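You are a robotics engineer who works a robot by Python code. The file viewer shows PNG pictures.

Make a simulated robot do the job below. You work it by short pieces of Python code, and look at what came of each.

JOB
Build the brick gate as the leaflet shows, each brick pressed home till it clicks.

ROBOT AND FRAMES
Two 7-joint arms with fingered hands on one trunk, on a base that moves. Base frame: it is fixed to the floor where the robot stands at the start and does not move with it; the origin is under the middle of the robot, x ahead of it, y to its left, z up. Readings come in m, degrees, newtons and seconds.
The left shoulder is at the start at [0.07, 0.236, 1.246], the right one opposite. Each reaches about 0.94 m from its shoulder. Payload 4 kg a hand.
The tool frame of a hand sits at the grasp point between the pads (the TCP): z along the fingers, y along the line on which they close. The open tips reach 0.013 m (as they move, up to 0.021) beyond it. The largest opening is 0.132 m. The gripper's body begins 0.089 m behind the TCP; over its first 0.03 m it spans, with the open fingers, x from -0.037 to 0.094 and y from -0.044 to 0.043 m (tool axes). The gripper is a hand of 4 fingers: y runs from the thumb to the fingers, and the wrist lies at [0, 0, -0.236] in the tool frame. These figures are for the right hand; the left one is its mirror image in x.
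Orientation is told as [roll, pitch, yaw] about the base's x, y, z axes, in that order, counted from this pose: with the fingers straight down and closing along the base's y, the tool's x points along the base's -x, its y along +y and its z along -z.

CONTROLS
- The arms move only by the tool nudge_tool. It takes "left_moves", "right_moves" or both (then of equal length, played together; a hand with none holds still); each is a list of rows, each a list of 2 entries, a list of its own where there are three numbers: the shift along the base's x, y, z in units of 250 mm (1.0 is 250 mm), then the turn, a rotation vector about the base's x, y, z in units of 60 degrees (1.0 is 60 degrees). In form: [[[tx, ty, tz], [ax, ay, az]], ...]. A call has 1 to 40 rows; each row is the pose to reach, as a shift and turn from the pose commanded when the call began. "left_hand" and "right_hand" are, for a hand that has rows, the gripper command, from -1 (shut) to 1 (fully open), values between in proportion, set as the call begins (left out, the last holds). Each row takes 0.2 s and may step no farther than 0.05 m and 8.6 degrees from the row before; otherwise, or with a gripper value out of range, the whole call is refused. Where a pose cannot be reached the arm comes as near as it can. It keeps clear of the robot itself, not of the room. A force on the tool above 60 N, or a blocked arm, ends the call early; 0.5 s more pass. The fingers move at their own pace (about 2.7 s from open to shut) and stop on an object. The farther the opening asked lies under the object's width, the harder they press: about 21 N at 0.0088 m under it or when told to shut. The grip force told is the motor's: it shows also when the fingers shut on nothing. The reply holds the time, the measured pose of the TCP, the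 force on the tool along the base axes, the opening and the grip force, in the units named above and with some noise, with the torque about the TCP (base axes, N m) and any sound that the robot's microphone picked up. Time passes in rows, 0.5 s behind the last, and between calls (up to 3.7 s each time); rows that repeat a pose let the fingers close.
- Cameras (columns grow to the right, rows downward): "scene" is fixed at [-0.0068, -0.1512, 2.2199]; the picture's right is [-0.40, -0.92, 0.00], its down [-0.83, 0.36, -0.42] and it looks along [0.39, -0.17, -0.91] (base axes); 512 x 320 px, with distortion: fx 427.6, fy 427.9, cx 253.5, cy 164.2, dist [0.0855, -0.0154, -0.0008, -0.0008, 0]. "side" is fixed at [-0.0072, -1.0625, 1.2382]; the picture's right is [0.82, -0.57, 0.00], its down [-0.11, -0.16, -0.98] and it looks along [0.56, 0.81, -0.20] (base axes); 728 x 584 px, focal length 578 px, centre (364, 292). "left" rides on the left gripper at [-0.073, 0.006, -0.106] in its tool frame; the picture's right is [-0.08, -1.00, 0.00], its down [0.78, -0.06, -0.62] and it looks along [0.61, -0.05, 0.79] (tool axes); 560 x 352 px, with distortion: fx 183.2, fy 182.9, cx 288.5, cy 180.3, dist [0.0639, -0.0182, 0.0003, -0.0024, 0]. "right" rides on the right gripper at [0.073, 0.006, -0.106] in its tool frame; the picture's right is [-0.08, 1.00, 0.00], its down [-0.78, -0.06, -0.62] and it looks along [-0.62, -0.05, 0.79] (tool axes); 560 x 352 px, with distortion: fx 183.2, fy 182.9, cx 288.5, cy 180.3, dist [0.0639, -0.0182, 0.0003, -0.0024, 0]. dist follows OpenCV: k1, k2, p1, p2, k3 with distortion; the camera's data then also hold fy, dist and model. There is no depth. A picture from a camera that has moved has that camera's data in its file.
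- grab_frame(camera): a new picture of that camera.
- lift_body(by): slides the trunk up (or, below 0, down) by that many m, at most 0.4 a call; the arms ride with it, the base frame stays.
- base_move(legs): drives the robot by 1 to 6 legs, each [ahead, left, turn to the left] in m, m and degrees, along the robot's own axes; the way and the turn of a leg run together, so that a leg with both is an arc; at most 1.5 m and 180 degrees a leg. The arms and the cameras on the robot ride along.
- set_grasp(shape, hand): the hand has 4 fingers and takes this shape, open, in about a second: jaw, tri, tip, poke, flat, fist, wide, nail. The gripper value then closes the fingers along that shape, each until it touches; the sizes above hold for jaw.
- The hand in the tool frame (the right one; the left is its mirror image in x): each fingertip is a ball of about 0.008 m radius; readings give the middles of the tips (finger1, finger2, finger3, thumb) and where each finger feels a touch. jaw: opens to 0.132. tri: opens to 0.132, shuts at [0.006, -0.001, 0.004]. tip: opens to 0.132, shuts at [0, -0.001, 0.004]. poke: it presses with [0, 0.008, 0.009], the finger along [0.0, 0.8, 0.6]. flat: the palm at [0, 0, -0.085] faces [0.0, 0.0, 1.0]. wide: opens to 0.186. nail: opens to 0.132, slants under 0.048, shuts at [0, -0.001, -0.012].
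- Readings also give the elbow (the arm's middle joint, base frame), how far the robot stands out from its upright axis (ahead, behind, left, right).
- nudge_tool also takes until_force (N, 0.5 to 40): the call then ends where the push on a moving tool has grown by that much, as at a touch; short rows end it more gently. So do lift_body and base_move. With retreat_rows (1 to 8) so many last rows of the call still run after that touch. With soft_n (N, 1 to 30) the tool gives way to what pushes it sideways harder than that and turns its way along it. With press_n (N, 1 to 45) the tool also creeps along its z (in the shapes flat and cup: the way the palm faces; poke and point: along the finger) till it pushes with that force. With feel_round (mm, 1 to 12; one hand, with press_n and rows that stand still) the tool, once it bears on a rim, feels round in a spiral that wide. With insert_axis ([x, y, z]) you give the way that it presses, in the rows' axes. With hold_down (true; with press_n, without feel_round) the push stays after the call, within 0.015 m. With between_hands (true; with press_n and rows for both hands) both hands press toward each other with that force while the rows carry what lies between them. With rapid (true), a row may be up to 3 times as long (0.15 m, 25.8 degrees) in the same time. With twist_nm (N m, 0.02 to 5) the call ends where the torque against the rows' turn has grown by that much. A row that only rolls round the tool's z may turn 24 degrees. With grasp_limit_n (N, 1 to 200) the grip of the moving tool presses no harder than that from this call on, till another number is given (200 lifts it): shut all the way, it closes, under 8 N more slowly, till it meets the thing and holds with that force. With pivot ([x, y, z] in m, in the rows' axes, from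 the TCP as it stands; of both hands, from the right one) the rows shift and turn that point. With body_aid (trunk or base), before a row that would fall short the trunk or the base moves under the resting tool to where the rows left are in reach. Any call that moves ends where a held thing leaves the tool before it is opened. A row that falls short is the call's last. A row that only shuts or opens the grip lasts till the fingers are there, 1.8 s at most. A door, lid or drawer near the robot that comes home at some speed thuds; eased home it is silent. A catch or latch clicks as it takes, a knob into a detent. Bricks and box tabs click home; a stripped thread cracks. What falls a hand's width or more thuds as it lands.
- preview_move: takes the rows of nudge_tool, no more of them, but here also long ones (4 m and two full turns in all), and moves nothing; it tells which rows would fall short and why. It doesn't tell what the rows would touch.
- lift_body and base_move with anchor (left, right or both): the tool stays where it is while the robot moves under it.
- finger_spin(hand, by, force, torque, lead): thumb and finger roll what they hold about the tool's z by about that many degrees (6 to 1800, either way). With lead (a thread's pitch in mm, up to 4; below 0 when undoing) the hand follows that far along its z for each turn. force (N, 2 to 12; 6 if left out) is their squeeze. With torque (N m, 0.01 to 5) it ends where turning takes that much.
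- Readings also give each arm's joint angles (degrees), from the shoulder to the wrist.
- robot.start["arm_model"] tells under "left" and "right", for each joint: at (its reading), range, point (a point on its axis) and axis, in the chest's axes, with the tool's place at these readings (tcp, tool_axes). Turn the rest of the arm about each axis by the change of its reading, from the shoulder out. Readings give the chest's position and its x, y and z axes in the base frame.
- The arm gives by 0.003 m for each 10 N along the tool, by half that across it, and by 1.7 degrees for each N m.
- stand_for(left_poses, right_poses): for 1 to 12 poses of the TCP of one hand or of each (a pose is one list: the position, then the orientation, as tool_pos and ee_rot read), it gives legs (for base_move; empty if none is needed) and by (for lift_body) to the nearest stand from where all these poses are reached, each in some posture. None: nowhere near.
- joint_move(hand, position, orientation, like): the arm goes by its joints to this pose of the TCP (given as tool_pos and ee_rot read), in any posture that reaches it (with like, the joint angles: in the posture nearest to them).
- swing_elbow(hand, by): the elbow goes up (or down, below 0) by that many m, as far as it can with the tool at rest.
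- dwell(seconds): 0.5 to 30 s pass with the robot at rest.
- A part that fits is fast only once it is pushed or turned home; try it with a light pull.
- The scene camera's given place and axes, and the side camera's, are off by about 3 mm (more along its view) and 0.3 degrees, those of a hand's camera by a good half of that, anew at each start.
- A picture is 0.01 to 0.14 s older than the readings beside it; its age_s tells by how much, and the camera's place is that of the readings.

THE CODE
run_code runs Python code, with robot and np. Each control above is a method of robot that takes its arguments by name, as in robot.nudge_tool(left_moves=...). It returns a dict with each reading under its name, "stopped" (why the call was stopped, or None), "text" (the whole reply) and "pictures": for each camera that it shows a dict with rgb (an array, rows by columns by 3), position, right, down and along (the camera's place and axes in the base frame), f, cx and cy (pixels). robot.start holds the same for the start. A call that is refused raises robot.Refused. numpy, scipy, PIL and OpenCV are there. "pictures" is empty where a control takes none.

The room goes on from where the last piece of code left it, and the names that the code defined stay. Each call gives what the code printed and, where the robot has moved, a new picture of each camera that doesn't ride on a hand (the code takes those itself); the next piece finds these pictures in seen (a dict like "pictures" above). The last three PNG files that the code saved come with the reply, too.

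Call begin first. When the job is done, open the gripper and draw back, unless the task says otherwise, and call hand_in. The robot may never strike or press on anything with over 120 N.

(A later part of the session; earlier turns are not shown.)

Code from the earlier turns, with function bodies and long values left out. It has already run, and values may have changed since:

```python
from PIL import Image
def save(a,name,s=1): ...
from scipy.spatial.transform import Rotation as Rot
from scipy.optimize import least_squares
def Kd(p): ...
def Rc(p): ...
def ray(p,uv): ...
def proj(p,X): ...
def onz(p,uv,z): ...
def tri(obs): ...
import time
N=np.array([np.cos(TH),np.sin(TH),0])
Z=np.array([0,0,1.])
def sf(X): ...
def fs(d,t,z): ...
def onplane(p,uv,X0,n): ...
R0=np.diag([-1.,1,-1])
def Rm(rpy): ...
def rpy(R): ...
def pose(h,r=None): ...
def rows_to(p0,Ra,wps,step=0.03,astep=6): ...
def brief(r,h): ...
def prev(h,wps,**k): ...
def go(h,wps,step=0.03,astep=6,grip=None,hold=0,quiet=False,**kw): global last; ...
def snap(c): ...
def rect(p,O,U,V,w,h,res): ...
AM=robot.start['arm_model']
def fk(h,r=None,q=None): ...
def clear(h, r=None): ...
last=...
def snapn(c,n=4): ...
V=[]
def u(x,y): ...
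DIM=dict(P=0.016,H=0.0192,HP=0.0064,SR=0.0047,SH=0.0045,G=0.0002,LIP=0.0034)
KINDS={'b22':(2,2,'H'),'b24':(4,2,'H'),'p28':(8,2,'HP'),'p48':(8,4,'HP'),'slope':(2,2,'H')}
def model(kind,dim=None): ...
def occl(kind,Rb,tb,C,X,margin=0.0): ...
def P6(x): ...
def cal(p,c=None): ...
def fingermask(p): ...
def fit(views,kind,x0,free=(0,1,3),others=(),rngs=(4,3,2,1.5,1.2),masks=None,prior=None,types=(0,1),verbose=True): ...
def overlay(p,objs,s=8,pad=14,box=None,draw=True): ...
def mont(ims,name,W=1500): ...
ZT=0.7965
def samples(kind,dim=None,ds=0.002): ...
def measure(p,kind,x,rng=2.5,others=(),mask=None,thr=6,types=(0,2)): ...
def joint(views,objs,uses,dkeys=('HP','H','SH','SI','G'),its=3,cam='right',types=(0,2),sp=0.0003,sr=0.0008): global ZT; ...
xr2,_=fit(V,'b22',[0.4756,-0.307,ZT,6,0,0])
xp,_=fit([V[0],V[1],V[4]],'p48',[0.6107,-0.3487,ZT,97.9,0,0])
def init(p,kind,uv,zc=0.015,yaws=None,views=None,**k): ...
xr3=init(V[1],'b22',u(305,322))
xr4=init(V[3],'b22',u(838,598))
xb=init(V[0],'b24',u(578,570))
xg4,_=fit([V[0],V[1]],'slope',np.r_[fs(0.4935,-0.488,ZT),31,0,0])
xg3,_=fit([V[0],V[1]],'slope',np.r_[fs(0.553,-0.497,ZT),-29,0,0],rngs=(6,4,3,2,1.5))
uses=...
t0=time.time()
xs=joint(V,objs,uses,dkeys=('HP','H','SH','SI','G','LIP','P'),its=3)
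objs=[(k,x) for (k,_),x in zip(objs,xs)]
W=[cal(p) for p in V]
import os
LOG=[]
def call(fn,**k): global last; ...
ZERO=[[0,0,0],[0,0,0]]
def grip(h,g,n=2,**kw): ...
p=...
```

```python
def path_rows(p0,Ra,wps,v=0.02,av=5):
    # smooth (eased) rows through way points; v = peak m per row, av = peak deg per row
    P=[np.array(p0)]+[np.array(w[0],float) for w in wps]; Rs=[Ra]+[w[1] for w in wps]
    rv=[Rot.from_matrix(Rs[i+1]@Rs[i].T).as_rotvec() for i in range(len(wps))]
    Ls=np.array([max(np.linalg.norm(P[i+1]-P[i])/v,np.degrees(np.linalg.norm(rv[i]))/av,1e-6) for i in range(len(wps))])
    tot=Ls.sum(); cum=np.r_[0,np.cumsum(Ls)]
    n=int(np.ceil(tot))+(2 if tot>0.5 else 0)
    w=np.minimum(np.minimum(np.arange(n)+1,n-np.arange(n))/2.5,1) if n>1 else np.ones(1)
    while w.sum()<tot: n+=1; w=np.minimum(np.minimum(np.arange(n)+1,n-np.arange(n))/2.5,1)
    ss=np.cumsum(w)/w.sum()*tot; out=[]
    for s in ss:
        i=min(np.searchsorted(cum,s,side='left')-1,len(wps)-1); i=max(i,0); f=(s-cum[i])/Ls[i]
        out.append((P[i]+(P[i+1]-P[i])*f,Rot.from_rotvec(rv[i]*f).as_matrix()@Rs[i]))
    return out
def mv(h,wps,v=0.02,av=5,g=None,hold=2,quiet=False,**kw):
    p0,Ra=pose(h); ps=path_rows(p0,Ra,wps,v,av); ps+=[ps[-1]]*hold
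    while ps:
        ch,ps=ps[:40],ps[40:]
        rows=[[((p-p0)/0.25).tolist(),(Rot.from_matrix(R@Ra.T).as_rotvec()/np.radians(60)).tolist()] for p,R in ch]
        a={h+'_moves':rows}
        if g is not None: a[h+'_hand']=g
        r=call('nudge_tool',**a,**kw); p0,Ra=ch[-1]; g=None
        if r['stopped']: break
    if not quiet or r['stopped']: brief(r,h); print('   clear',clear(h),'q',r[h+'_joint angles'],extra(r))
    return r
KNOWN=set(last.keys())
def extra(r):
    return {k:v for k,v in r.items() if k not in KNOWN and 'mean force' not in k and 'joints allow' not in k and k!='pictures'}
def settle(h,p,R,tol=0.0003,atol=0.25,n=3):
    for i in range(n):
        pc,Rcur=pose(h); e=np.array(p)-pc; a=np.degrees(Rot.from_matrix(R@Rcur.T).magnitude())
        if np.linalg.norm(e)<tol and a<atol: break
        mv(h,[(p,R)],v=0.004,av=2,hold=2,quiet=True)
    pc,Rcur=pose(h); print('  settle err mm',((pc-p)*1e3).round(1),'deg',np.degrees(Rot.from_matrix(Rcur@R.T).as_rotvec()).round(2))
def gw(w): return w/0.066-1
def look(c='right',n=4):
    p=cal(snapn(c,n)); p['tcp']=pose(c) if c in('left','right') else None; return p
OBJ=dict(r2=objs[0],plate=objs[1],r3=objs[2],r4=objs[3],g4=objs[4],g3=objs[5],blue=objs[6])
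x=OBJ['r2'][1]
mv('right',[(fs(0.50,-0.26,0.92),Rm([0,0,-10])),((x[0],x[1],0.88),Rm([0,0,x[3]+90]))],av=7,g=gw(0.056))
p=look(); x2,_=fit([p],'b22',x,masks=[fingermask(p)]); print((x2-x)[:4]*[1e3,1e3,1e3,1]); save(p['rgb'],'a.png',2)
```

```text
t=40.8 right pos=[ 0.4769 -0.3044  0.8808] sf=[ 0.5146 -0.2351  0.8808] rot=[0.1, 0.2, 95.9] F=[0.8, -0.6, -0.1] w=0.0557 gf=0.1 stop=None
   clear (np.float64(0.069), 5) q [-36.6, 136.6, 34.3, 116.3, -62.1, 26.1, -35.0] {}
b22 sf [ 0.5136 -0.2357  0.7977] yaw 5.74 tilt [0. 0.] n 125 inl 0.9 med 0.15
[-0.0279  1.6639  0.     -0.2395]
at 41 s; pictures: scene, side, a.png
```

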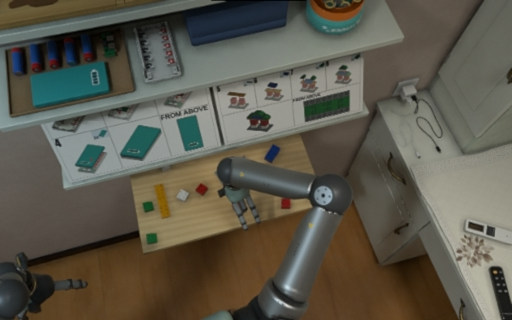

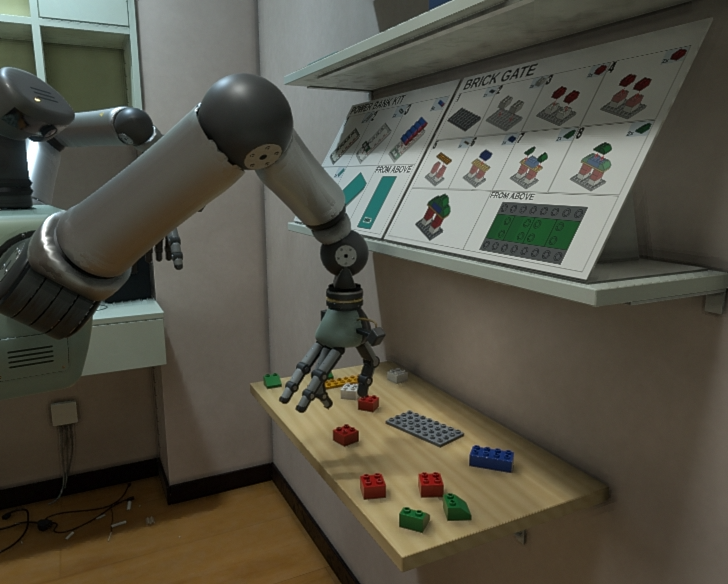

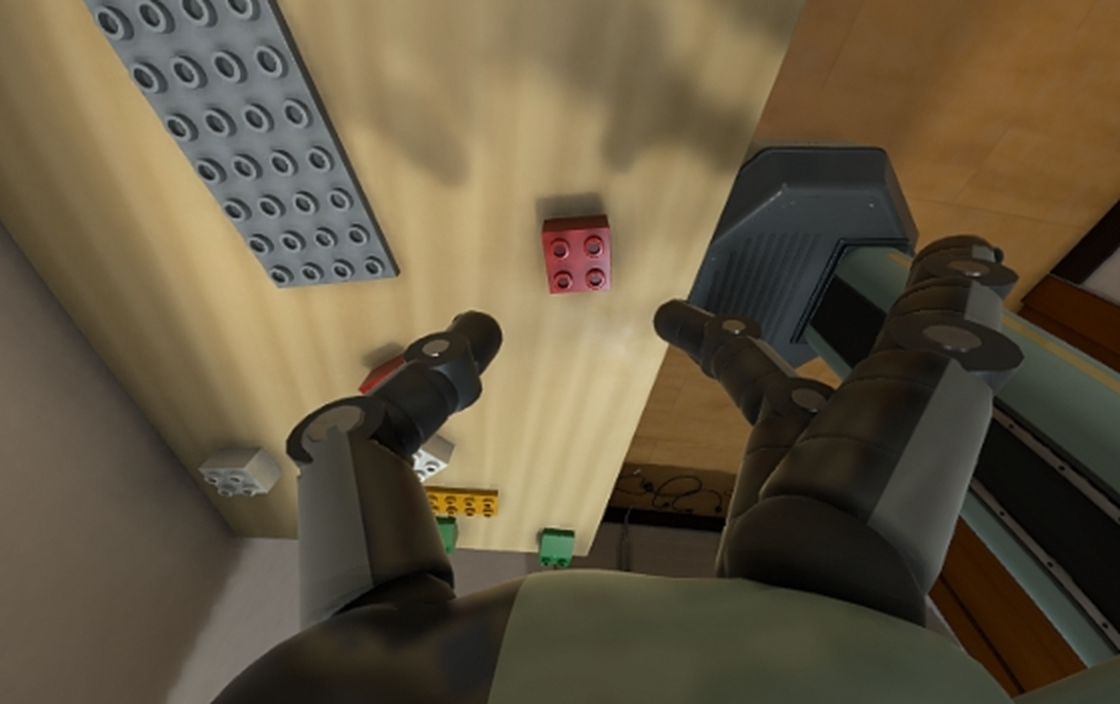

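```python
V.append(snapn('right'))
Rg=Rm([0,0,x[3]+90])
mv('right',[((x2[0],x2[1],0.845),Rg)],v=0.01); V.append(snapn('right'))
objs=[OBJ[k] for k in ['r2','plate','r3','r4','g4','g3','blue']]
uses2=uses+[(5,0),(6,0),(5,1),(6,1)]
xs=joint(V,objs,uses2,dkeys=('HP','H','SH','SI','G','LIP'),its=2)
for k,xx in zip(['r2','plate','r3','r4','g4','g3','blue'],xs): OBJ[k]=(OBJ[k][0],xx); print(k,sf(xx[:3]),xx[3])
for p in V: fit([cal(p)],'b22',OBJ['r2'][1],rngs=(2,1.5,1.2))
```

```text
t=42.5 right pos=[ 0.4751 -0.3058  0.8446] sf=[ 0.513  -0.2367  0.8446] rot=[0.1, 0.3, 95.8] F=[0.2, -0.2, 0.7] w=0.0557 gf=0.0 stop=None
   clear (np.float64(0.077), 4) q [-40.7, 136.3, 33.0, 117.0, -59.0, 21.5, -33.9] {}
cal [ 0.6948 -0.4675 -0.4372 -2.1619  1.6389  2.0375] ZT 0.7979 {'HP': np.float64(5.8), 'H': np.float64(18.57), 'SH': np.float64(4.49), 'SI': np.float64(2.69), 'G': np.float64(0.68), 'LIP': np.float64(6.42)} med 0.143
cal [ 0.6432 -0.5097 -0.478  -2.2197  1.8137  2.0756] ZT 0.7977 {'HP': np.float64(5.83), 'H': np.float64(18.56), 'SH': np.float64(4.48), 'SI': np.float64(2.79), 'G': np.float64(0.65), 'LIP': np.float64(6.56)} med 0.138
[[-0.0187  0.0226  0.2463 -0.0673  0.0891 -0.3067]
 [ 0.0644  0.4447 -0.2972 -0.963  -0.4478  0.6439]
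 [-0.0617 -0.2652  0.3278  0.7939 -0.1617  0.3963]
 [-0.0995  0.2176 -0.2424 -0.4971  0.033  -0.0686]
 [-0.0496 -0.0246 -0.3097 -0.2307 -0.241  -0.3479]
 [-0.3315 -0.7142 -0.2188  1.2532 -0.1143 -0.1635]
 [ 0.5112  0.3076  0.4833 -0.4471  0.9718 -0.0058]]
r2 [ 0.514  -0.2371  0.7977] 5.843594846757967
plate [ 0.654  -0.2599  0.7977] 97.84720068434193
r3 [ 0.4796 -0.4005  0.7977] 65.35633572882354
r4 [ 0.5536 -0.434   0.7977] 56.93725885040393
g4 [ 0.4936 -0.4884  0.7977] 31.248420109212038
g3 [ 0.5545 -0.4953  0.7977] -31.801263371615757
blue [ 0.6787 -0.4123  0.7977] 125.59791360114619
b22 sf [ 0.514  -0.237   0.7977] yaw 6.03 tilt [0. 0.] n 134 inl 0.9 med 0.09
b22 sf [ 0.5133 -0.2372  0.7977] yaw 6.02 tilt [0. 0.] n 117 inl 0.99 med 0.13
b22 sf [ 0.5143 -0.2372  0.7977] yaw 5.92 tilt [0. 0.] n 146 inl 0.97 med 0.1
b22 sf [ 0.5141 -0.2369  0.7977] yaw 5.82 tilt [0. 0.] n 126 inl 0.92 med 0.12
b22 sf [ 0.5142 -0.2373  0.7977] yaw 6.01 tilt [0. 0.] n 126 inl 0.98 med 0.08
b22 sf [ 0.5134 -0.236   0.7977] yaw 5.71 tilt [0. 0.] n 125 inl 0.93 med 0.16
b22 sf [ 0.5148 -0.2375  0.7977] yaw 5.4 tilt [0. 0.] n 123 inl 0.87 med 0.15
at 43 s; pictures: scene, side
```

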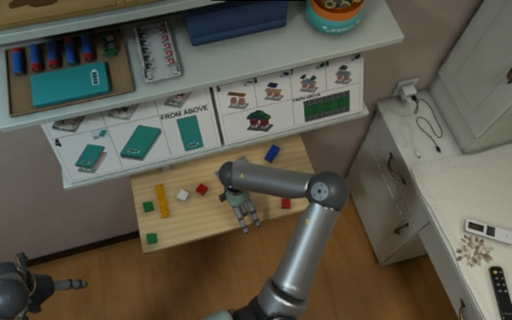

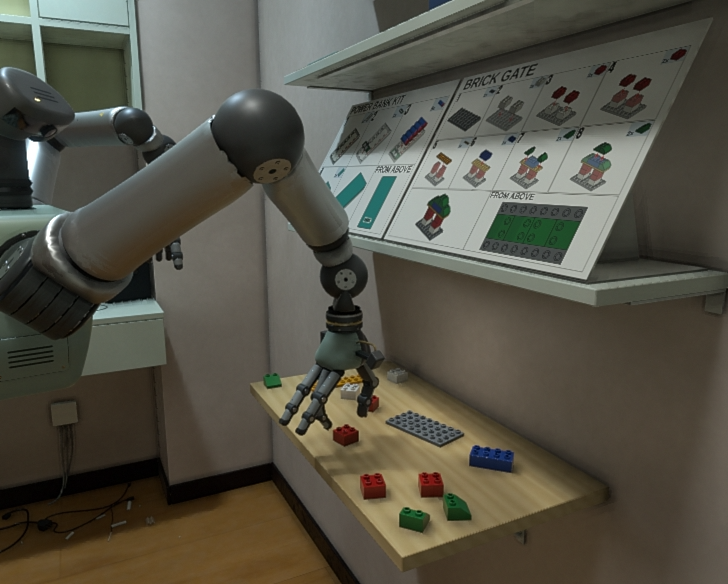

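```python
for i in range(3):
    r=call('dwell',seconds=0.6); p=look(); print(r['right_tool_pos'],r['right_ee_rot'],p['position'],p['age_s']); x2,_=fit([p],'b22',OBJ['r2'][1],rngs=(2,1.5,1.2))
TIPMID=np.array([0.0002,-0.001,0.0043])
def tcp_for(c,R): return np.array(c)-R@TIPMID
Rg=Rm([0,0,x2[3]+90]); c=np.array([x2[0],x2[1],ZT+0.014])
mv('right',[(tcp_for(c,Rg),Rg)],v=0.006,hold=3,until_force=4)
p=look(); x3,_=fit([p],'b22',x2,masks=[fingermask(p)],rngs=(3,2,1.5,1.2))
mont([overlay(p,[('b22',x3)],s=7,pad=45)],'a.png')
print(last['right_fingertips'])
```

```text
[0.4751, -0.3057, 0.8447] [0.1, 0.3, 95.8] [ 0.4776 -0.3798  0.9518] 0.046
b22 sf [ 0.5147 -0.2375  0.7977] yaw 5.47 tilt [0. 0.] n 125 inl 0.85 med 0.16
[0.4751, -0.3057, 0.8447] [0.1, 0.3, 95.8] [ 0.4776 -0.3798  0.9519] 0.047
b22 sf [ 0.5147 -0.2374  0.7977] yaw 5.56 tilt [0. 0.] n 125 inl 0.86 med 0.17
[0.4751, -0.3057, 0.8447] [0.1, 0.3, 95.8] [ 0.4776 -0.3798  0.9519] 0.048
b22 sf [ 0.5147 -0.2374  0.7977] yaw 5.49 tilt [0. 0.] n 125 inl 0.87 med 0.16
t=46.5 right pos=[ 0.4764 -0.3067  0.8176] sf=[ 0.5144 -0.2374  0.8176] rot=[-0.1, -0.2, 95.8] F=[-0.6, 0.4, -0.4] w=0.0557 gf=0.0 stop=None
   clear (np.float64(0.085), 4) q [-44.4, 135.5, 33.0, 116.7, -57.2, 18.3, -34.2] {}
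b22 sf [ 0.5131 -0.2373  0.7977] yaw 6.14 tilt [0. 0.] n 119 inl 0.84 med 0.19
[[0.0225, 0.1028, -0.0111], [0.0002, 0.0361, 0.0053], [-0.0228, 0.1027, -0.0124], [0.0002, -0.0371, 0.003]]
at 47 s; pictures: scene, side, a.png
```

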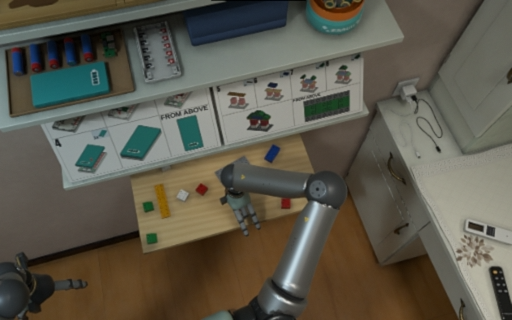

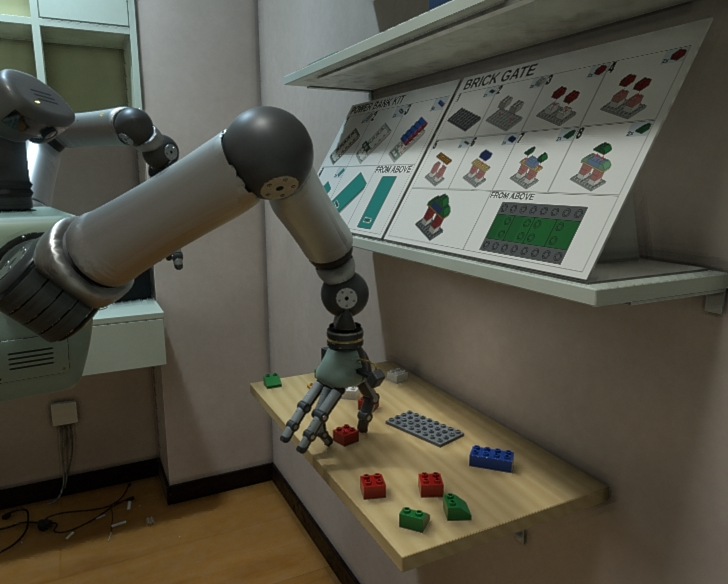

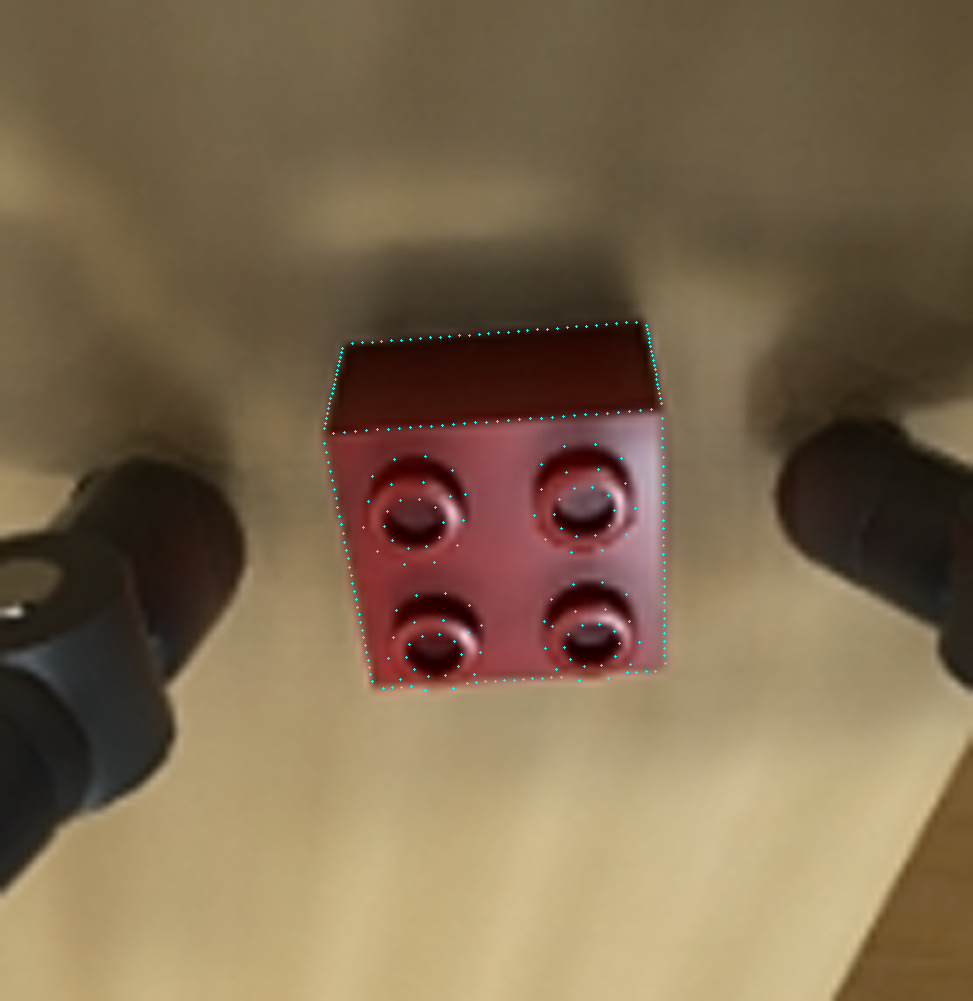

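```python
def inhand(p,x):
    tp,Rt=p['tcp']; Rb,tb=P6(x); return Rt.T@Rb,Rt.T@(tb-tp)
def fromhand(tcp,ih):
    tp,Rt=tcp; Rb=Rt@ih[0]; tb=tp+Rt@ih[1]
    zb=Rb[:,2]; ax=np.cross(Z,zb); s=np.linalg.norm(ax); rv=ax/(s+1e-12)*np.arcsin(min(s,1))
    Rz=Rot.from_rotvec(-rv).as_matrix()@Rb
    return np.r_[tb,np.degrees(np.arctan2(Rz[1,0],Rz[0,0])),np.degrees(rv[:2])]
def showih(ih):
    print('  in hand mm',(ih[1]*1e3).round(2),'euler',Rot.from_matrix(ih[0]@R0).as_euler('xyz',degrees=True).round(2))
r=grip('right',-1,n=6); print(r['text'])
p=look(); x4,_=fit([p],'b22',x3,masks=[fingermask(p)],rngs=(4,3,2,1.5,1.2)); ih=inhand(p,x4); showih(ih)
im1=overlay(p,[('b22',x4)],s=7,pad=25)
tp,Rt=pose('right'); mv('right',[(tp+[0,0,0.04],Rt)],v=0.008)
p=look(); x5,_=fit([p],'b22',fromhand(p['tcp'],ih),free=range(6),masks=[fingermask(p)],rngs=(3,2,1.5,1.2)); showih(inhand(p,x5))
mont([im1,overlay(p,[('b22',x5)],s=7,pad=25)],'a.png')
```

```text
time_s: 49.3
left_tool_pos: [0.3607, 0.2498, 1.0498]
left_ee_rot: [-0.1, 0.0, 0.0]
left_force: [0.5, 0.9, 0.1]
left_mean force: [-0.17, -0.15, 0.01]
left_wrist_torque: [0.0, -0.01, -0.02]
left_gripper_width: 0.1321
left_gripper_force: 0.1
left_shape: jaw
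left_fingertips: [[-0.0226, 0.0738, 0.0052], [0.0004, 0.0737, 0.005], [0.023, 0.0731, 0.0053], [0.0009, -0.0759, 0.0032]]
left_joint angles: [162.7, 47.6, -123.2, 128.5, -84.0, 50.2, -110.8]
left_elbow: [0.1601, 0.4742, 1.3283]
right_tool_pos: [0.4764, -0.3067, 0.8176]
right_ee_rot: [-0.1, -0.2, 95.8]
right_force: [0.6, -0.1, 0.3]
right_mean force: [0.27, 0.0, -0.02]
right_wrist_torque: [0.04, 0.01, -0.04]
right_gripper_width: 0.0273
right_gripper_force: 20.8
right_shape: tip
right_fingertips: [[0.0236, 0.0825, 0.0009], [0.0005, 0.0216, 0.0046], [-0.023, 0.083, 0.0021], [0.0002, -0.0218, 0.0033]]
right_touch: [-, [0.0004, 0.0158, 0.0049], -, [0.0006, -0.016, 0.0027]]
right_joint angles: [-44.4, 135.5, 33.0, 116.7, -57.2, 18.3, -34.2]
right_elbow: [0.2681, -0.4666, 1.2619]
right joints allow a turn about the tool's z of: [210.0, -140.0]
trunk travel left (down, up): [-0.575, 0.365]
robot x, y, heading: [0.0, 0.0009, 0.1]
stands out: [0.542, 0.288, 0.554, 0.551]
chest position: [0.0026, 0.0004, 1.0931]
chest axes: [[1.0, 0.0, -0.0027], [0.0, 1.0, 0.0001], [0.0027, -0.0001, 1.0]]
b22 sf [ 0.5128 -0.2368  0.7977] yaw 6.14 tilt [0. 0.] n 121 inl 0.87 med 0.16
  in hand mm [-0.89  1.47 19.85] euler [ 0.2   0.1  89.66]
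t=51.4 right pos=[ 0.4757 -0.3059  0.8553] sf=[ 0.5136 -0.2367  0.8553] rot=[-0.1, -0.2, 95.8] F=[-0.4, -0.1, 0.0] w=0.0273 gf=20.7 stop=None
   clear (np.float64(0.073), 4) q [-39.0, 135.6, 33.5, 116.8, -60.2, 23.2, -34.7] {'right_touch': [None, [0.0001, 0.0158, 0.0051], None, [0.0, -0.0162, 0.0028]]}
b22 sf [ 0.5142 -0.2379  0.8392] yaw 5.87 tilt [ 0.07 -0.34] n 118 inl 0.92 med 0.13
  in hand mm [ 1.36 -0.18 16.07] euler [ 0.17 -0.25 89.93]
at 51 s; pictures: scene, side, a.png
```

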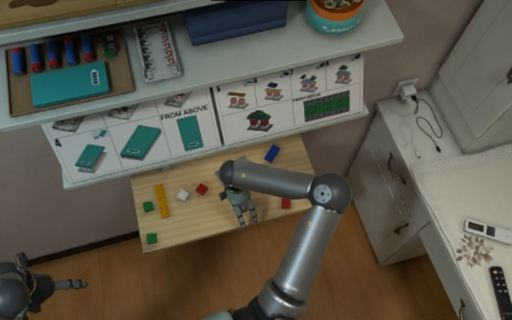

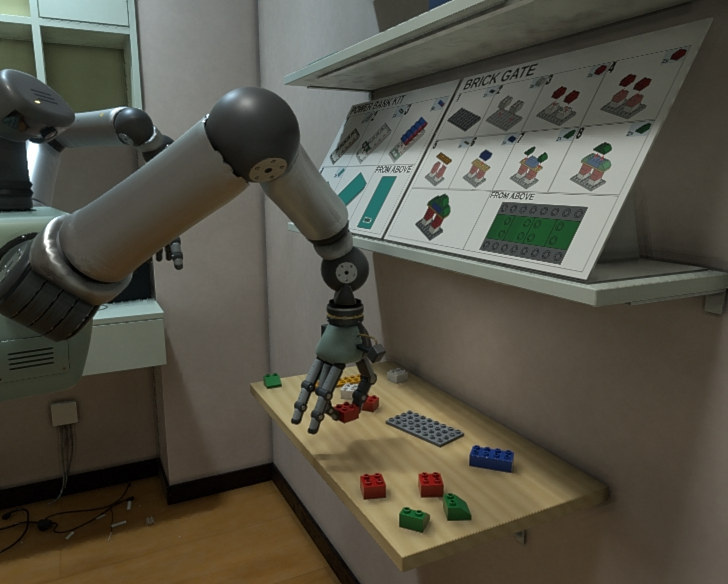

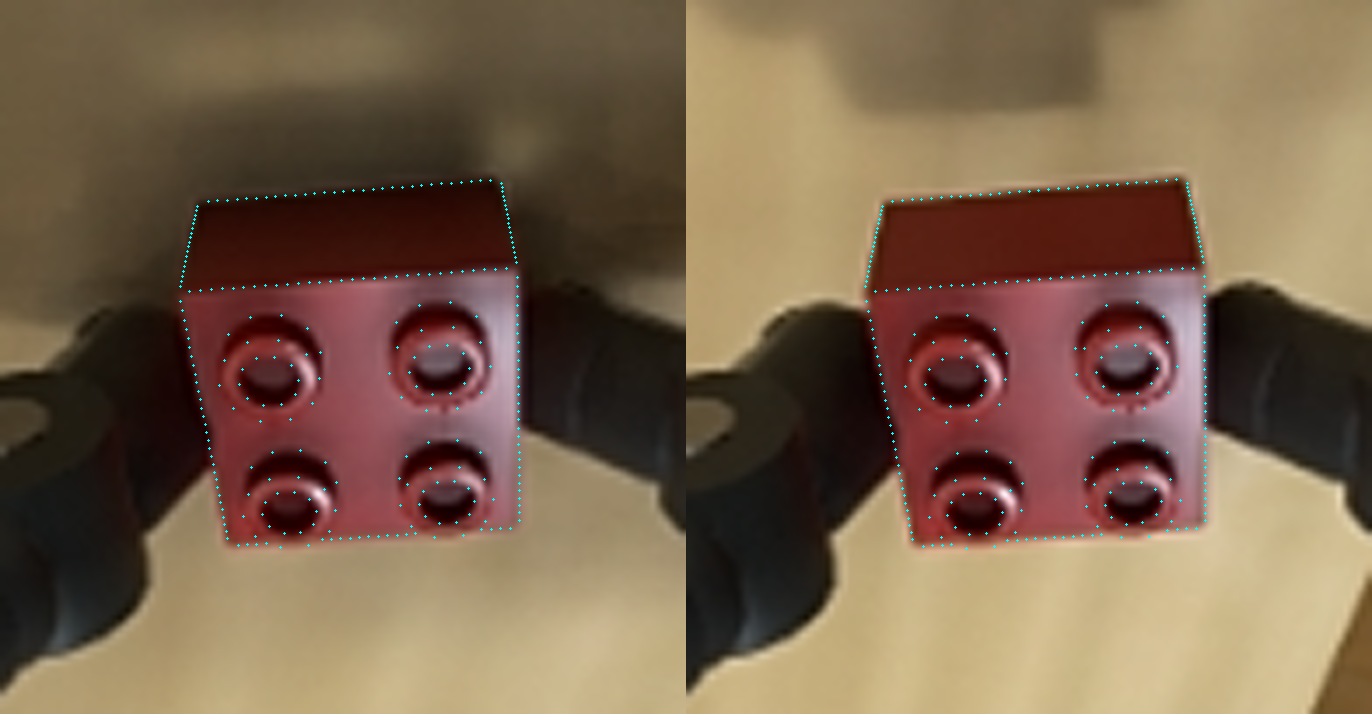

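```python
def mount(p):
    tp,Rt=p['tcp']; return Rt.T@(p['position']-tp), Rt.T@Rc(p).T
def chk():
    p=look(); m=mount(p); 
    x,_=fit([p],'b22',fromhand(p['tcp'],ih),free=(0,1,3),masks=[fingermask(p)],rngs=(3,2,1.5,1.2),verbose=False)
    Rb,tb=P6(x); print('mount',(m[0]*1e3).round(2),Rot.from_matrix(m[1]).as_euler('xyz',degrees=True).round(2),'px',proj(p,[tb+Rb@[0,0,0.0192]]).round(2)); showih(inhand(p,x)); return p,x
chk()
Rb82=Rm([0,0,82])
mv('right',[(fs(0.50,-0.20,0.87),Rb82)]); chk()
mv('right',[(fs(0.495,-0.09,0.87),Rb82)]); chk()
mv('right',[(fs(0.495,-0.09,0.83),Rb82)],v=0.01); p,x=chk()
save(p['rgb'],'a.png',2)
```

```text
mount [  74.86    5.37 -107.13] [-38.31   0.26  94.44] px [[288.78 170.24]]
  in hand mm [-0.83  0.22 19.86] euler [ 0.2   0.1  90.09]
t=52.9 right pos=[ 0.4683 -0.2677  0.8705] sf=[ 0.501  -0.1999  0.8705] rot=[0.1, 0.0, 81.9] F=[0.5, 0.1, -0.6] w=0.0273 gf=20.7 stop=None
   clear (np.float64(0.083), 4) q [-39.5, 138.7, 38.7, 119.3, -61.1, 24.7, -14.2] {'right_touch': [None, [0.0002, 0.0154, 0.0049], None, [0.0003, -0.016, 0.003]]}
mount [  73.64    6.35 -106.85] [-38.2    0.08  94.54] px [[288.67 170.17]]
  in hand mm [-1.45  0.69 19.85] euler [ 0.2   0.1  90.13]
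t=55.0 right pos=[ 0.477  -0.1592  0.8716] sf=[ 0.4945 -0.0913  0.8716] rot=[0.1, 0.0, 81.9] F=[-0.1, 0.4, -0.5] w=0.0273 gf=21.3 stop=None
   clear (np.float64(0.09), 4) q [-56.9, 146.6, 63.6, 115.1, -72.0, 21.6, -3.1] {'right_touch': [None, [-0.0004, 0.016, 0.0045], None, [0.0003, -0.0159, 0.0026]]}
mount [  75.02    6.05 -105.55] [-38.21   0.15  94.41] px [[288.32 170.36]]
  in hand mm [ 0.66  0.5  19.85] euler [ 0.2   0.1  89.83]
t=56.9 right pos=[ 0.478  -0.1574  0.8296] sf=[ 0.4953 -0.0893  0.8296] rot=[-0.3, 0.0, 82.0] F=[-0.4, -0.1, -0.5] w=0.0273 gf=21.0 stop=None
   clear (np.float64(0.099), 4) q [-62.9, 146.6, 64.1, 115.0, -71.3, 15.5, -2.8] {'right_touch': [None, [-0.0006, 0.016, 0.0043], None, [0.0001, -0.0159, 0.0027]]}
mount [  72.51    6.4  -106.69] [-38.06   0.11  94.54] px [[288.57 170.3 ]]
  in hand mm [-2.17  0.76 19.86] euler [ 0.2  0.1 90.1]
at 57 s; pictures: scene, side, a.png
```

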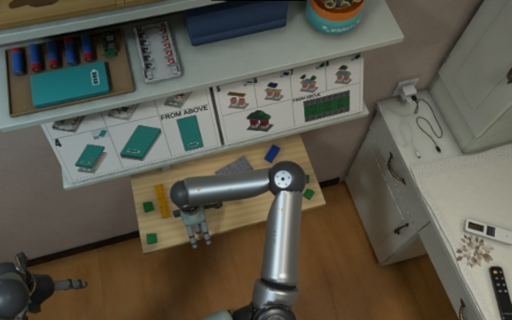

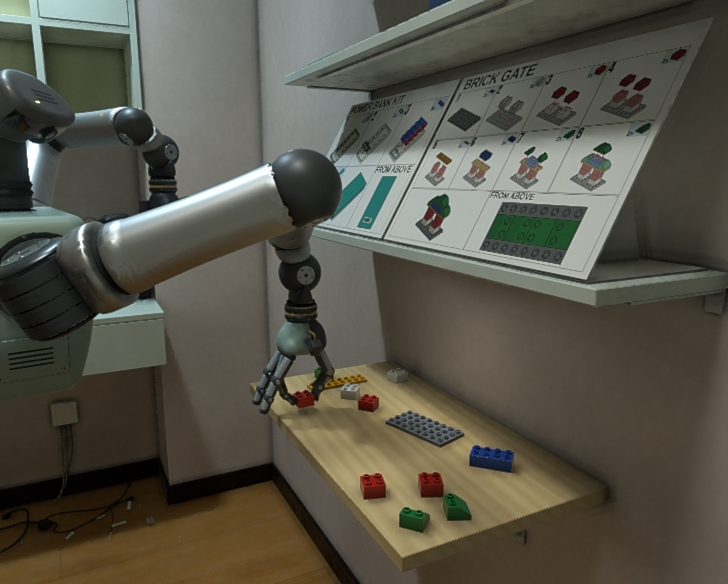

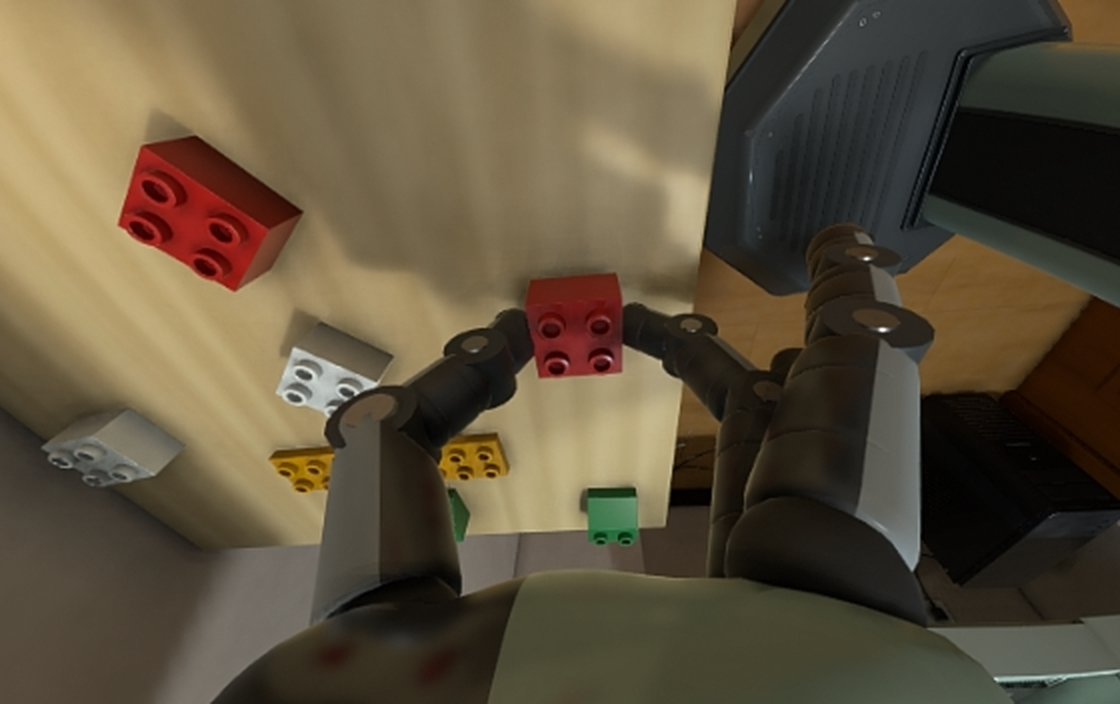

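```python
tp,Rt=pose('right')
r=mv('right',[(tp-[0,0,0.018],Rt)],v=0.002,hold=2,until_force=3); print(r['text'][-900:])
r=grip('right',gw(0.056),n=3); brief(r,'right')
tp,Rt=pose('right'); mv('right',[(tp+[0,0,0.06],Rt)],v=0.012)
p=look(); xx,_=fit([p],'b22',np.r_[fs(0.495,-0.089,ZT),82,0,0]); OBJ['r2']=('b22',xx)
def fkq(h,q,chest=None):
    m=AM[h]; dq=np.radians(np.array(q)-np.array(m['at'])); Rt=np.eye(3); tt=np.zeros(3); pts=[]
    for i in range(7):
        p=Rt@np.array(m['point'][i])+tt; a=Rt@np.array(m['axis'][i]); a/=np.linalg.norm(a)
        pts.append(p); Q=Rot.from_rotvec(a*dq[i]).as_matrix(); Rt=Q@Rt; tt=Q@(tt-p)+p
    pts.append(Rt@np.array(m['tcp'])+tt)
    return np.array(pts)+(np.array(last['chest position']) if chest is None else chest),Rt@np.array(m['tool_axes']).T
def clearP(P):
    P=sf(P); s=np.linspace(0,1,20)[:,None]; X=np.concatenate([P[i]+(P[i+1]-P[i])*s for i in range(2,7)])
    return np.hypot(np.maximum(0.58-X[:,0],0),np.maximum(np.maximum(1.113-X[:,2],X[:,2]-1.45),0)).min()
def ik(h,p,R,chest,q0,ez=None):
    rg=np.array(AM[h]['range'])
    def res(q):
        P,Rr=fkq(h,q,chest); o=np.r_[(P[-1]-p)*100,Rot.from_matrix(Rr@R.T).as_rotvec()*20,(q-q0)*1e-4]
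        return o if ez is None else np.r_[o,(P[3,2]-chest[2]-ez)*3]
    s=least_squares(res,np.clip(q0,rg[:,0]+.1,rg[:,1]-.1),bounds=(rg[:,0],rg[:,1]),max_nfev=60); P,_=fkq(h,s.x,chest)
    return s.x,np.linalg.norm(s.fun[:6]),P
def tilted(yaw,tilt): return Rot.from_euler('z',yaw,degrees=True).as_matrix()@Rot.from_euler('y',tilt,degrees=True).as_matrix()@R0
print(tilted(172,35)[:,2])
q0=np.array([-20,120,20,110,-60,25,-30.])
for cz in [1.25,1.1,0.95]:
  for nme,pp,R in [('build',fs(0.505,-0.26,0.85),tilted(82,0)),('plate',fs(0.654,-0.26,0.815),tilted(188,35)),('w2',fs(0.745,-0.01,0.815),tilted(172,45))]:
    for ez in [0.2,0.05,-0.1,-0.2]:
        q,e,P=ik('right',pp,R,np.array([0.003,0,cz]),q0,ez); print(cz,nme,ez,q.round(0),round(e,2),'elbow',P[3].round(2),'clr',clearP(P).round(3))
```

```text
t=59.6 right pos=[ 0.4778 -0.1572  0.8147] sf=[ 0.495  -0.0892  0.8147] rot=[-0.3, 0.0, 82.0] F=[0.7, 0.1, 0.4] w=0.0272 gf=21.3 stop=stopped in row 11 (right hand): the force on the tool changed by as much as was asked; the commanded pose now lies on the row's line, as far along as the tool got
   clear (np.float64(0.103), 4) q [-65.0, 146.6, 64.2, 114.9, -71.0, 13.5, -2.9] {'right_touch': [None, [0.0, 0.0168, 0.0043], None, [-0.0003, -0.016, 0.003]], 'stopped in row 11 (right hand)': "the force on the tool changed by as much as was asked; the commanded pose now lies on the row's line, as far along as the tool got"}
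ce: [0.7, 0.1, 0.4]
right_wrist_torque: [0.02, 0.02, -0.03]
right_gripper_width: 0.0272
right_gripper_force: 21.3
right_shape: tip
right_fingertips: [[0.023, 0.0823, 0.0033], [0.0005, 0.0216, 0.0046], [-0.0233, 0.0823, 0.0028], [0.0002, -0.0218, 0.0033]]
right_touch: [-, [0.0, 0.0168, 0.0043], -, [-0.0003, -0.016, 0.003]]
right_joint angles: [-65.0, 146.6, 64.2, 114.9, -71.0, 13.5, -2.9]
right_elbow: [0.3515, -0.399, 1.2101]
right joints allow a turn about the tool's z of: [170.0, -160.0]
trunk travel left (down, up): [-0.574, 0.366]
robot x, y, heading: [0.0, 0.0009, 0.1]
stands out: [0.544, 0.288, 0.554, 0.48]
chest position: [0.003, 0.0002, 1.0933]
chest axes: [[1.0, 0.0, -0.0029], [0.0, 1.0, -0.0004], [0.0029, 0.0004, 1.0]]
stopped in row 11 (right hand): the force on the tool changed by as much as was asked; the commanded pose now lies on the row's line, as far along as the tool got
t=61.4 right pos=[ 0.4788 -0.1566  0.8148] sf=[ 0.4959 -0.0884  0.8148] rot=[-0.3, 0.0, 82.0] F=[-0.1, 0.1, -0.1] w=0.0561 gf=0.1 stop=None
t=63.8 right pos=[ 0.4781 -0.1563  0.8762] sf=[ 0.4952 -0.0882  0.8762] rot=[-0.3, 0.0, 82.0] F=[-0.7, -0.3, 0.4] w=0.0563 gf=0.0 stop=None
   clear (np.float64(0.09), 4) q [-57.9, 146.5, 66.0, 114.7, -74.2, 21.3, -3.3] {}
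b22 sf [ 0.4955 -0.0896  0.7977] yaw 82.07 tilt [0. 0.] n 126 inl 0.98 med 0.15
[ 0.568  -0.0798 -0.8192]
1.25 build 0.2 [-55. 147.  13. 113. -30.  10. -18.] 0.01 elbow [ 0.33 -0.42  1.4 ] clr 0.078
1.25 build 0.05 [-66. 130.  38. 111. -54.   3. -27.] 0.0 elbow [ 0.3  -0.49  1.33] clr 0.076
1.25 build -0.1 [-66. 130.  38. 111. -54.   3. -27.] 0.01 elbow [ 0.3  -0.49  1.33] clr 0.076
1.25 build -0.2 [-66. 130.  38. 111. -54.   3. -27.] 0.02 elbow [ 0.3  -0.49  1.33] clr 0.076
1.25 plate 0.2 [ -66.  147.    4.  102.    6.  -18. -132.] 0.17 elbow [ 0.35 -0.42  1.34] clr 0.084
1.25 plate 0.05 [ -66.  147.    4.  102.    6.  -18. -132.] 0.17 elbow [ 0.35 -0.42  1.34] clr 0.084
1.25 plate -0.1 [ -66.  147.    4.  102.    6.  -18. -132.] 0.17 elbow [ 0.35 -0.42  1.34] clr 0.084
1.25 plate -0.2 [ -66.  147.    4.  102.    6.  -18. -132.] 0.17 elbow [ 0.35 -0.42  1.34] clr 0.084
1.25 w2 0.2 [ -66.  147.   31.  105.  -12.  -21. -118.] 14.88 elbow [ 0.35 -0.41  1.35] clr 0.04
1.25 w2 0.05 [ -66.  147.   31.  105.  -12.  -21. -118.] 14.88 elbow [ 0.35 -0.41  1.35] clr 0.04
1.25 w2 -0.1 [ -66.  147.   31.  105.  -12.  -21. -118.] 14.88 elbow [ 0.35 -0.41  1.35] clr 0.04
1.25 w2 -0.2 [ -66.  147.   31.  105.  -12.  -21. -118.] 14.88 elbow [ 0.35 -0.41  1.35] clr 0.04
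1.1 build 0.2 [-35. 137.  24. 118. -54.  23. -22.] 0.0 elbow [ 0.24 -0.46  1.3 ] clr 0.079
1.1 build 0.05 [-62. 121.  65. 115. -84.  13. -29.] 0.0 elbow [ 0.25 -0.52  1.18] clr 0.079
1.1 build -0.1 [-62. 120.  65. 115. -84.  13. -29.] 0.03 elbow [ 0.25 -0.52  1.18] clr 0.079
1.1 build -0.2 [-62. 120.  65. 115. -84.  13. -29.] 0.04 elbow [ 0.25 -0.52  1.18] clr 0.079
1.1 plate 0.2 [ -40.  145.    1.  114.   -6.   -8. -129.] 0.0 elbow [ 0.28 -0.43  1.3 ] clr 0.097
1.1 plate 0.05 [ -66.  113.   54.  112.  -45.  -15. -149.] 0.0 elbow [ 0.22 -0.54  1.15] clr 0.092
1.1 plate -0.1 [ -66.  113.   54.  112.  -45.  -15. -149.] 0.01 elbow [ 0.22 -0.54  1.15] clr 0.092
1.1 plate -0.2 [ -66.  113.   54.  112.  -45.  -15. -149.] 0.02 elbow [ 0.22 -0.54  1.15] clr 0.092
1.1 w2 0.2 [ -66.  147.   48.  103.  -31.  -25. -114.] 7.17 elbow [ 0.36 -0.4   1.21] clr 0.062
1.1 w2 0.05 [ -66.  147.   48.  103.  -31.  -25. -114.] 7.17 elbow [ 0.36 -0.4   1.21] clr 0.062
1.1 w2 -0.1 [ -66.  147.   48.  103.  -31.  -25. -114.] 7.17 elbow [ 0.36 -0.4   1.21] clr 0.062
1.1 w2 -0.2 [ -66.  147.   48.  103.  -31.  -25. -114.] 7.17 elbow [ 0.36 -0.4   1.21] clr 0.062
0.95 build 0.2 [-30. 132.  46. 110. -84.  36. -34.] 0.0 elbow [ 0.21 -0.48  1.16] clr 0.079
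0.95 build 0.05 [-30. 132.  46. 110. -84.  36. -34.] 0.02 elbow [ 0.21 -0.48  1.16] clr 0.08
0.95 build -0.1 [-30. 132.  46. 110. -84.  36. -34.] 0.04 elbow [ 0.21 -0.48  1.15] clr 0.08
0.95 build -0.2 [-30. 132.  46. 110. -84.  36. -34.] 0.05 elbow [ 0.21 -0.48  1.15] clr 0.08
0.95 plate 0.2 [ -24.  129.   21.  113.  -39.    6. -134.] 0.0 elbow [ 0.19 -0.49  1.15] clr 0.109
0.95 plate 0.05 [ -66.  112.   83.  110.  -72.   -6. -146.] 0.0 elbow [ 0.22 -0.54  1.01] clr 0.1
0.95 plate -0.1 [ -66.  112.   83.  110.  -72.   -6. -146.] 0.01 elbow [ 0.22 -0.54  1.01] clr 0.101
0.95 plate -0.2 [ -66.  112.   83.  110.  -72.   -6. -146.] 0.02 elbow [ 0.22 -0.54  1.01] clr 0.101
0.95 w2 0.2 [ -66.  147.   72.   99.  -58.  -23. -113.] 4.1 elbow [ 0.35 -0.4   1.07] clr 0.084
0.95 w2 0.05 [ -66.  147.   72.   99.  -58.  -23. -113.] 4.1 elbow [ 0.35 -0.4   1.07] clr 0.084
0.95 w2 -0.1 [ -66.  147.   72.   99.  -58.  -23. -113.] 4.1 elbow [ 0.35 -0.4   1.07] clr 0.084
0.95 w2 -0.2 [ -66.  147.   72.   99.  -58.  -23. -113.] 4.1 elbow [ 0.35 -0.4   1.07] clr 0.084
at 64 s; pictures: scene, side
```

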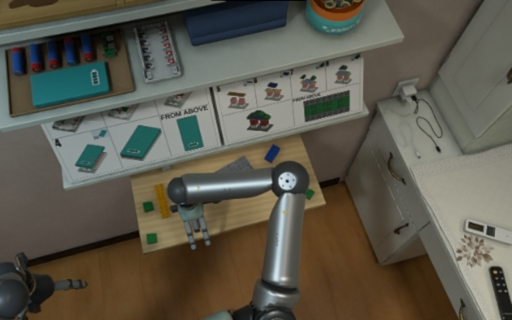

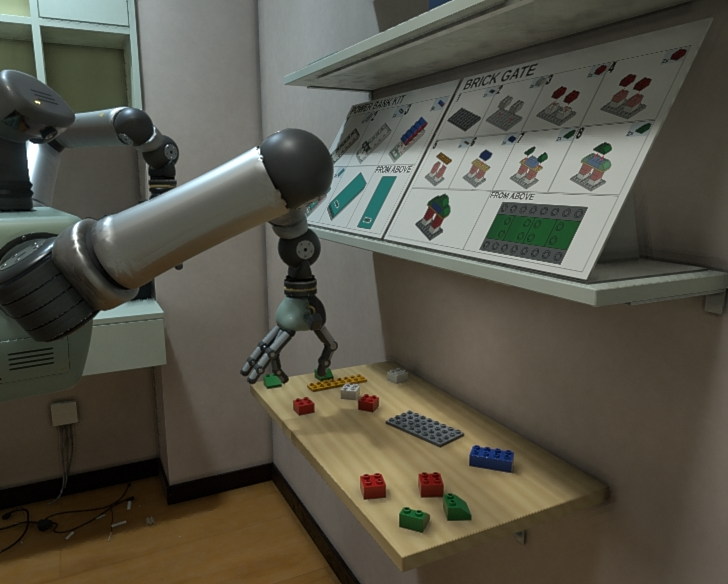

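```python
CMD={}
def sync(h):
    CMD[h]=pose(h)
def mv(h,wps,v=0.02,av=5,g=None,hold=2,quiet=False,**kw):
    if h not in CMD: sync(h)
    p0,Ra=CMD[h]; ps=path_rows(p0,Ra,wps,v,av); ps+=[ps[-1]]*hold
    while ps:
        ch,ps=ps[:40],ps[40:]
        rows=[[((p-p0)/0.25).tolist(),(Rot.from_matrix(R@Ra.T).as_rotvec()/np.radians(60)).tolist()] for p,R in ch]
        a={h+'_moves':rows}
        if g is not None: a[h+'_hand']=g
        r=call('nudge_tool',**a,**kw); p0,Ra=ch[-1]; g=None
        if r['stopped']: break
    pm,Rmm=pose(h); e=pm-p0; ea=np.degrees(Rot.from_matrix(Rmm@Ra.T).magnitude())
    if r['stopped'] or 'press_n' in kw or np.linalg.norm(e)>0.004 or ea>1.5:
        print('   resync; off by',(e*1e3).round(1),round(ea,1)); sync(h)
    else: CMD[h]=(p0+0.2*e,Rot.from_rotvec(0.2*Rot.from_matrix(Rmm@Ra.T).as_rotvec()).as_matrix()@Ra)
    if not quiet or r['stopped']: brief(r,h); print('   clear',clear(h)[0],'q',r[h+'_joint angles'],extra(r))
    return r
def extra(r):
    return {k:v for k,v in r.items() if k not in KNOWN and 'mean force' not in k and 'joints allow' not in k and k!='pictures' and not k.startswith('stopped')}
def hand_pts(h,w,shut=False):
    o=w/2; P=[]
    def seg(a,b,ra,rb,n=5):
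        for s in np.linspace(0,1,n): P.append((*(np.array(a)+(np.array(b)-a)*s),ra+(rb-ra)*s))
    seg((0,o+0.008,0.005),(0,o+0.028,-0.03),0.008,0.011); seg((0,-o-0.010,0.004),(0,-o-0.028,-0.03),0.009,0.012)
    for sx in (-0.023,0.023):
        seg((sx,0.103,-0.011),(sx,0.05,-0.08),0.009,0.012,9)
        if shut: seg((sx,0.082,0.003),(sx,0.05,-0.07),0.009,0.012,9)
    P.append((0.075 if h=='right' else -0.075,0.006,-0.11,0.025))
    return np.array(P)
def boxdist(kind,x,X):
    m=model(kind); Rb,tb=P6(x); l=(X-tb)@Rb; nx,ny,_=KINDS[kind]
    d=np.c_[np.abs(l[:,0])-nx*0.008,np.abs(l[:,1])-ny*0.008,np.maximum(l[:,2]-m['h']-0.005,-l[:,2])]
    return np.linalg.norm(np.maximum(d,0),axis=1)
def hclear(h,p,R,w,skip=(),shut=False,show=True):
    H=hand_pts(h,w,shut); X=H[:,:3]@R.T+p; out={'table':(X[:,2]-H[:,3]-ZT).min(),'wall':(0.785-X@N-H[:,3]).min()}
    for k,(kind,x) in OBJ.items():
        if k not in skip: out[k]=(boxdist(kind,x,X)-H[:,3]).min()
    s=sorted(out.items(),key=lambda a:a[1])[:4]
    if show: print('   hand clearance mm',[(k,round(v*1e3)) for k,v in s])
    return out
mv('right',[(fs(0.50,-0.12,0.93),Rm([0,0,110]))])
p=look(); save(p['rgb'],'a.png',2.5); PL=p
```

```text
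t=65.9 right pos=[ 0.4786 -0.19    0.9286] sf=[ 0.5004 -0.1215  0.9286] rot=[-0.1, 0.0, 110.1] F=[0.3, -0.6, 0.1] w=0.0563 gf=0.1 stop=None
   clear 0.085 q [-44.1, 145.0, 56.6, 114.7, -70.6, 31.0, -35.9] {}
at 66 s; pictures: scene, side, a.png
```

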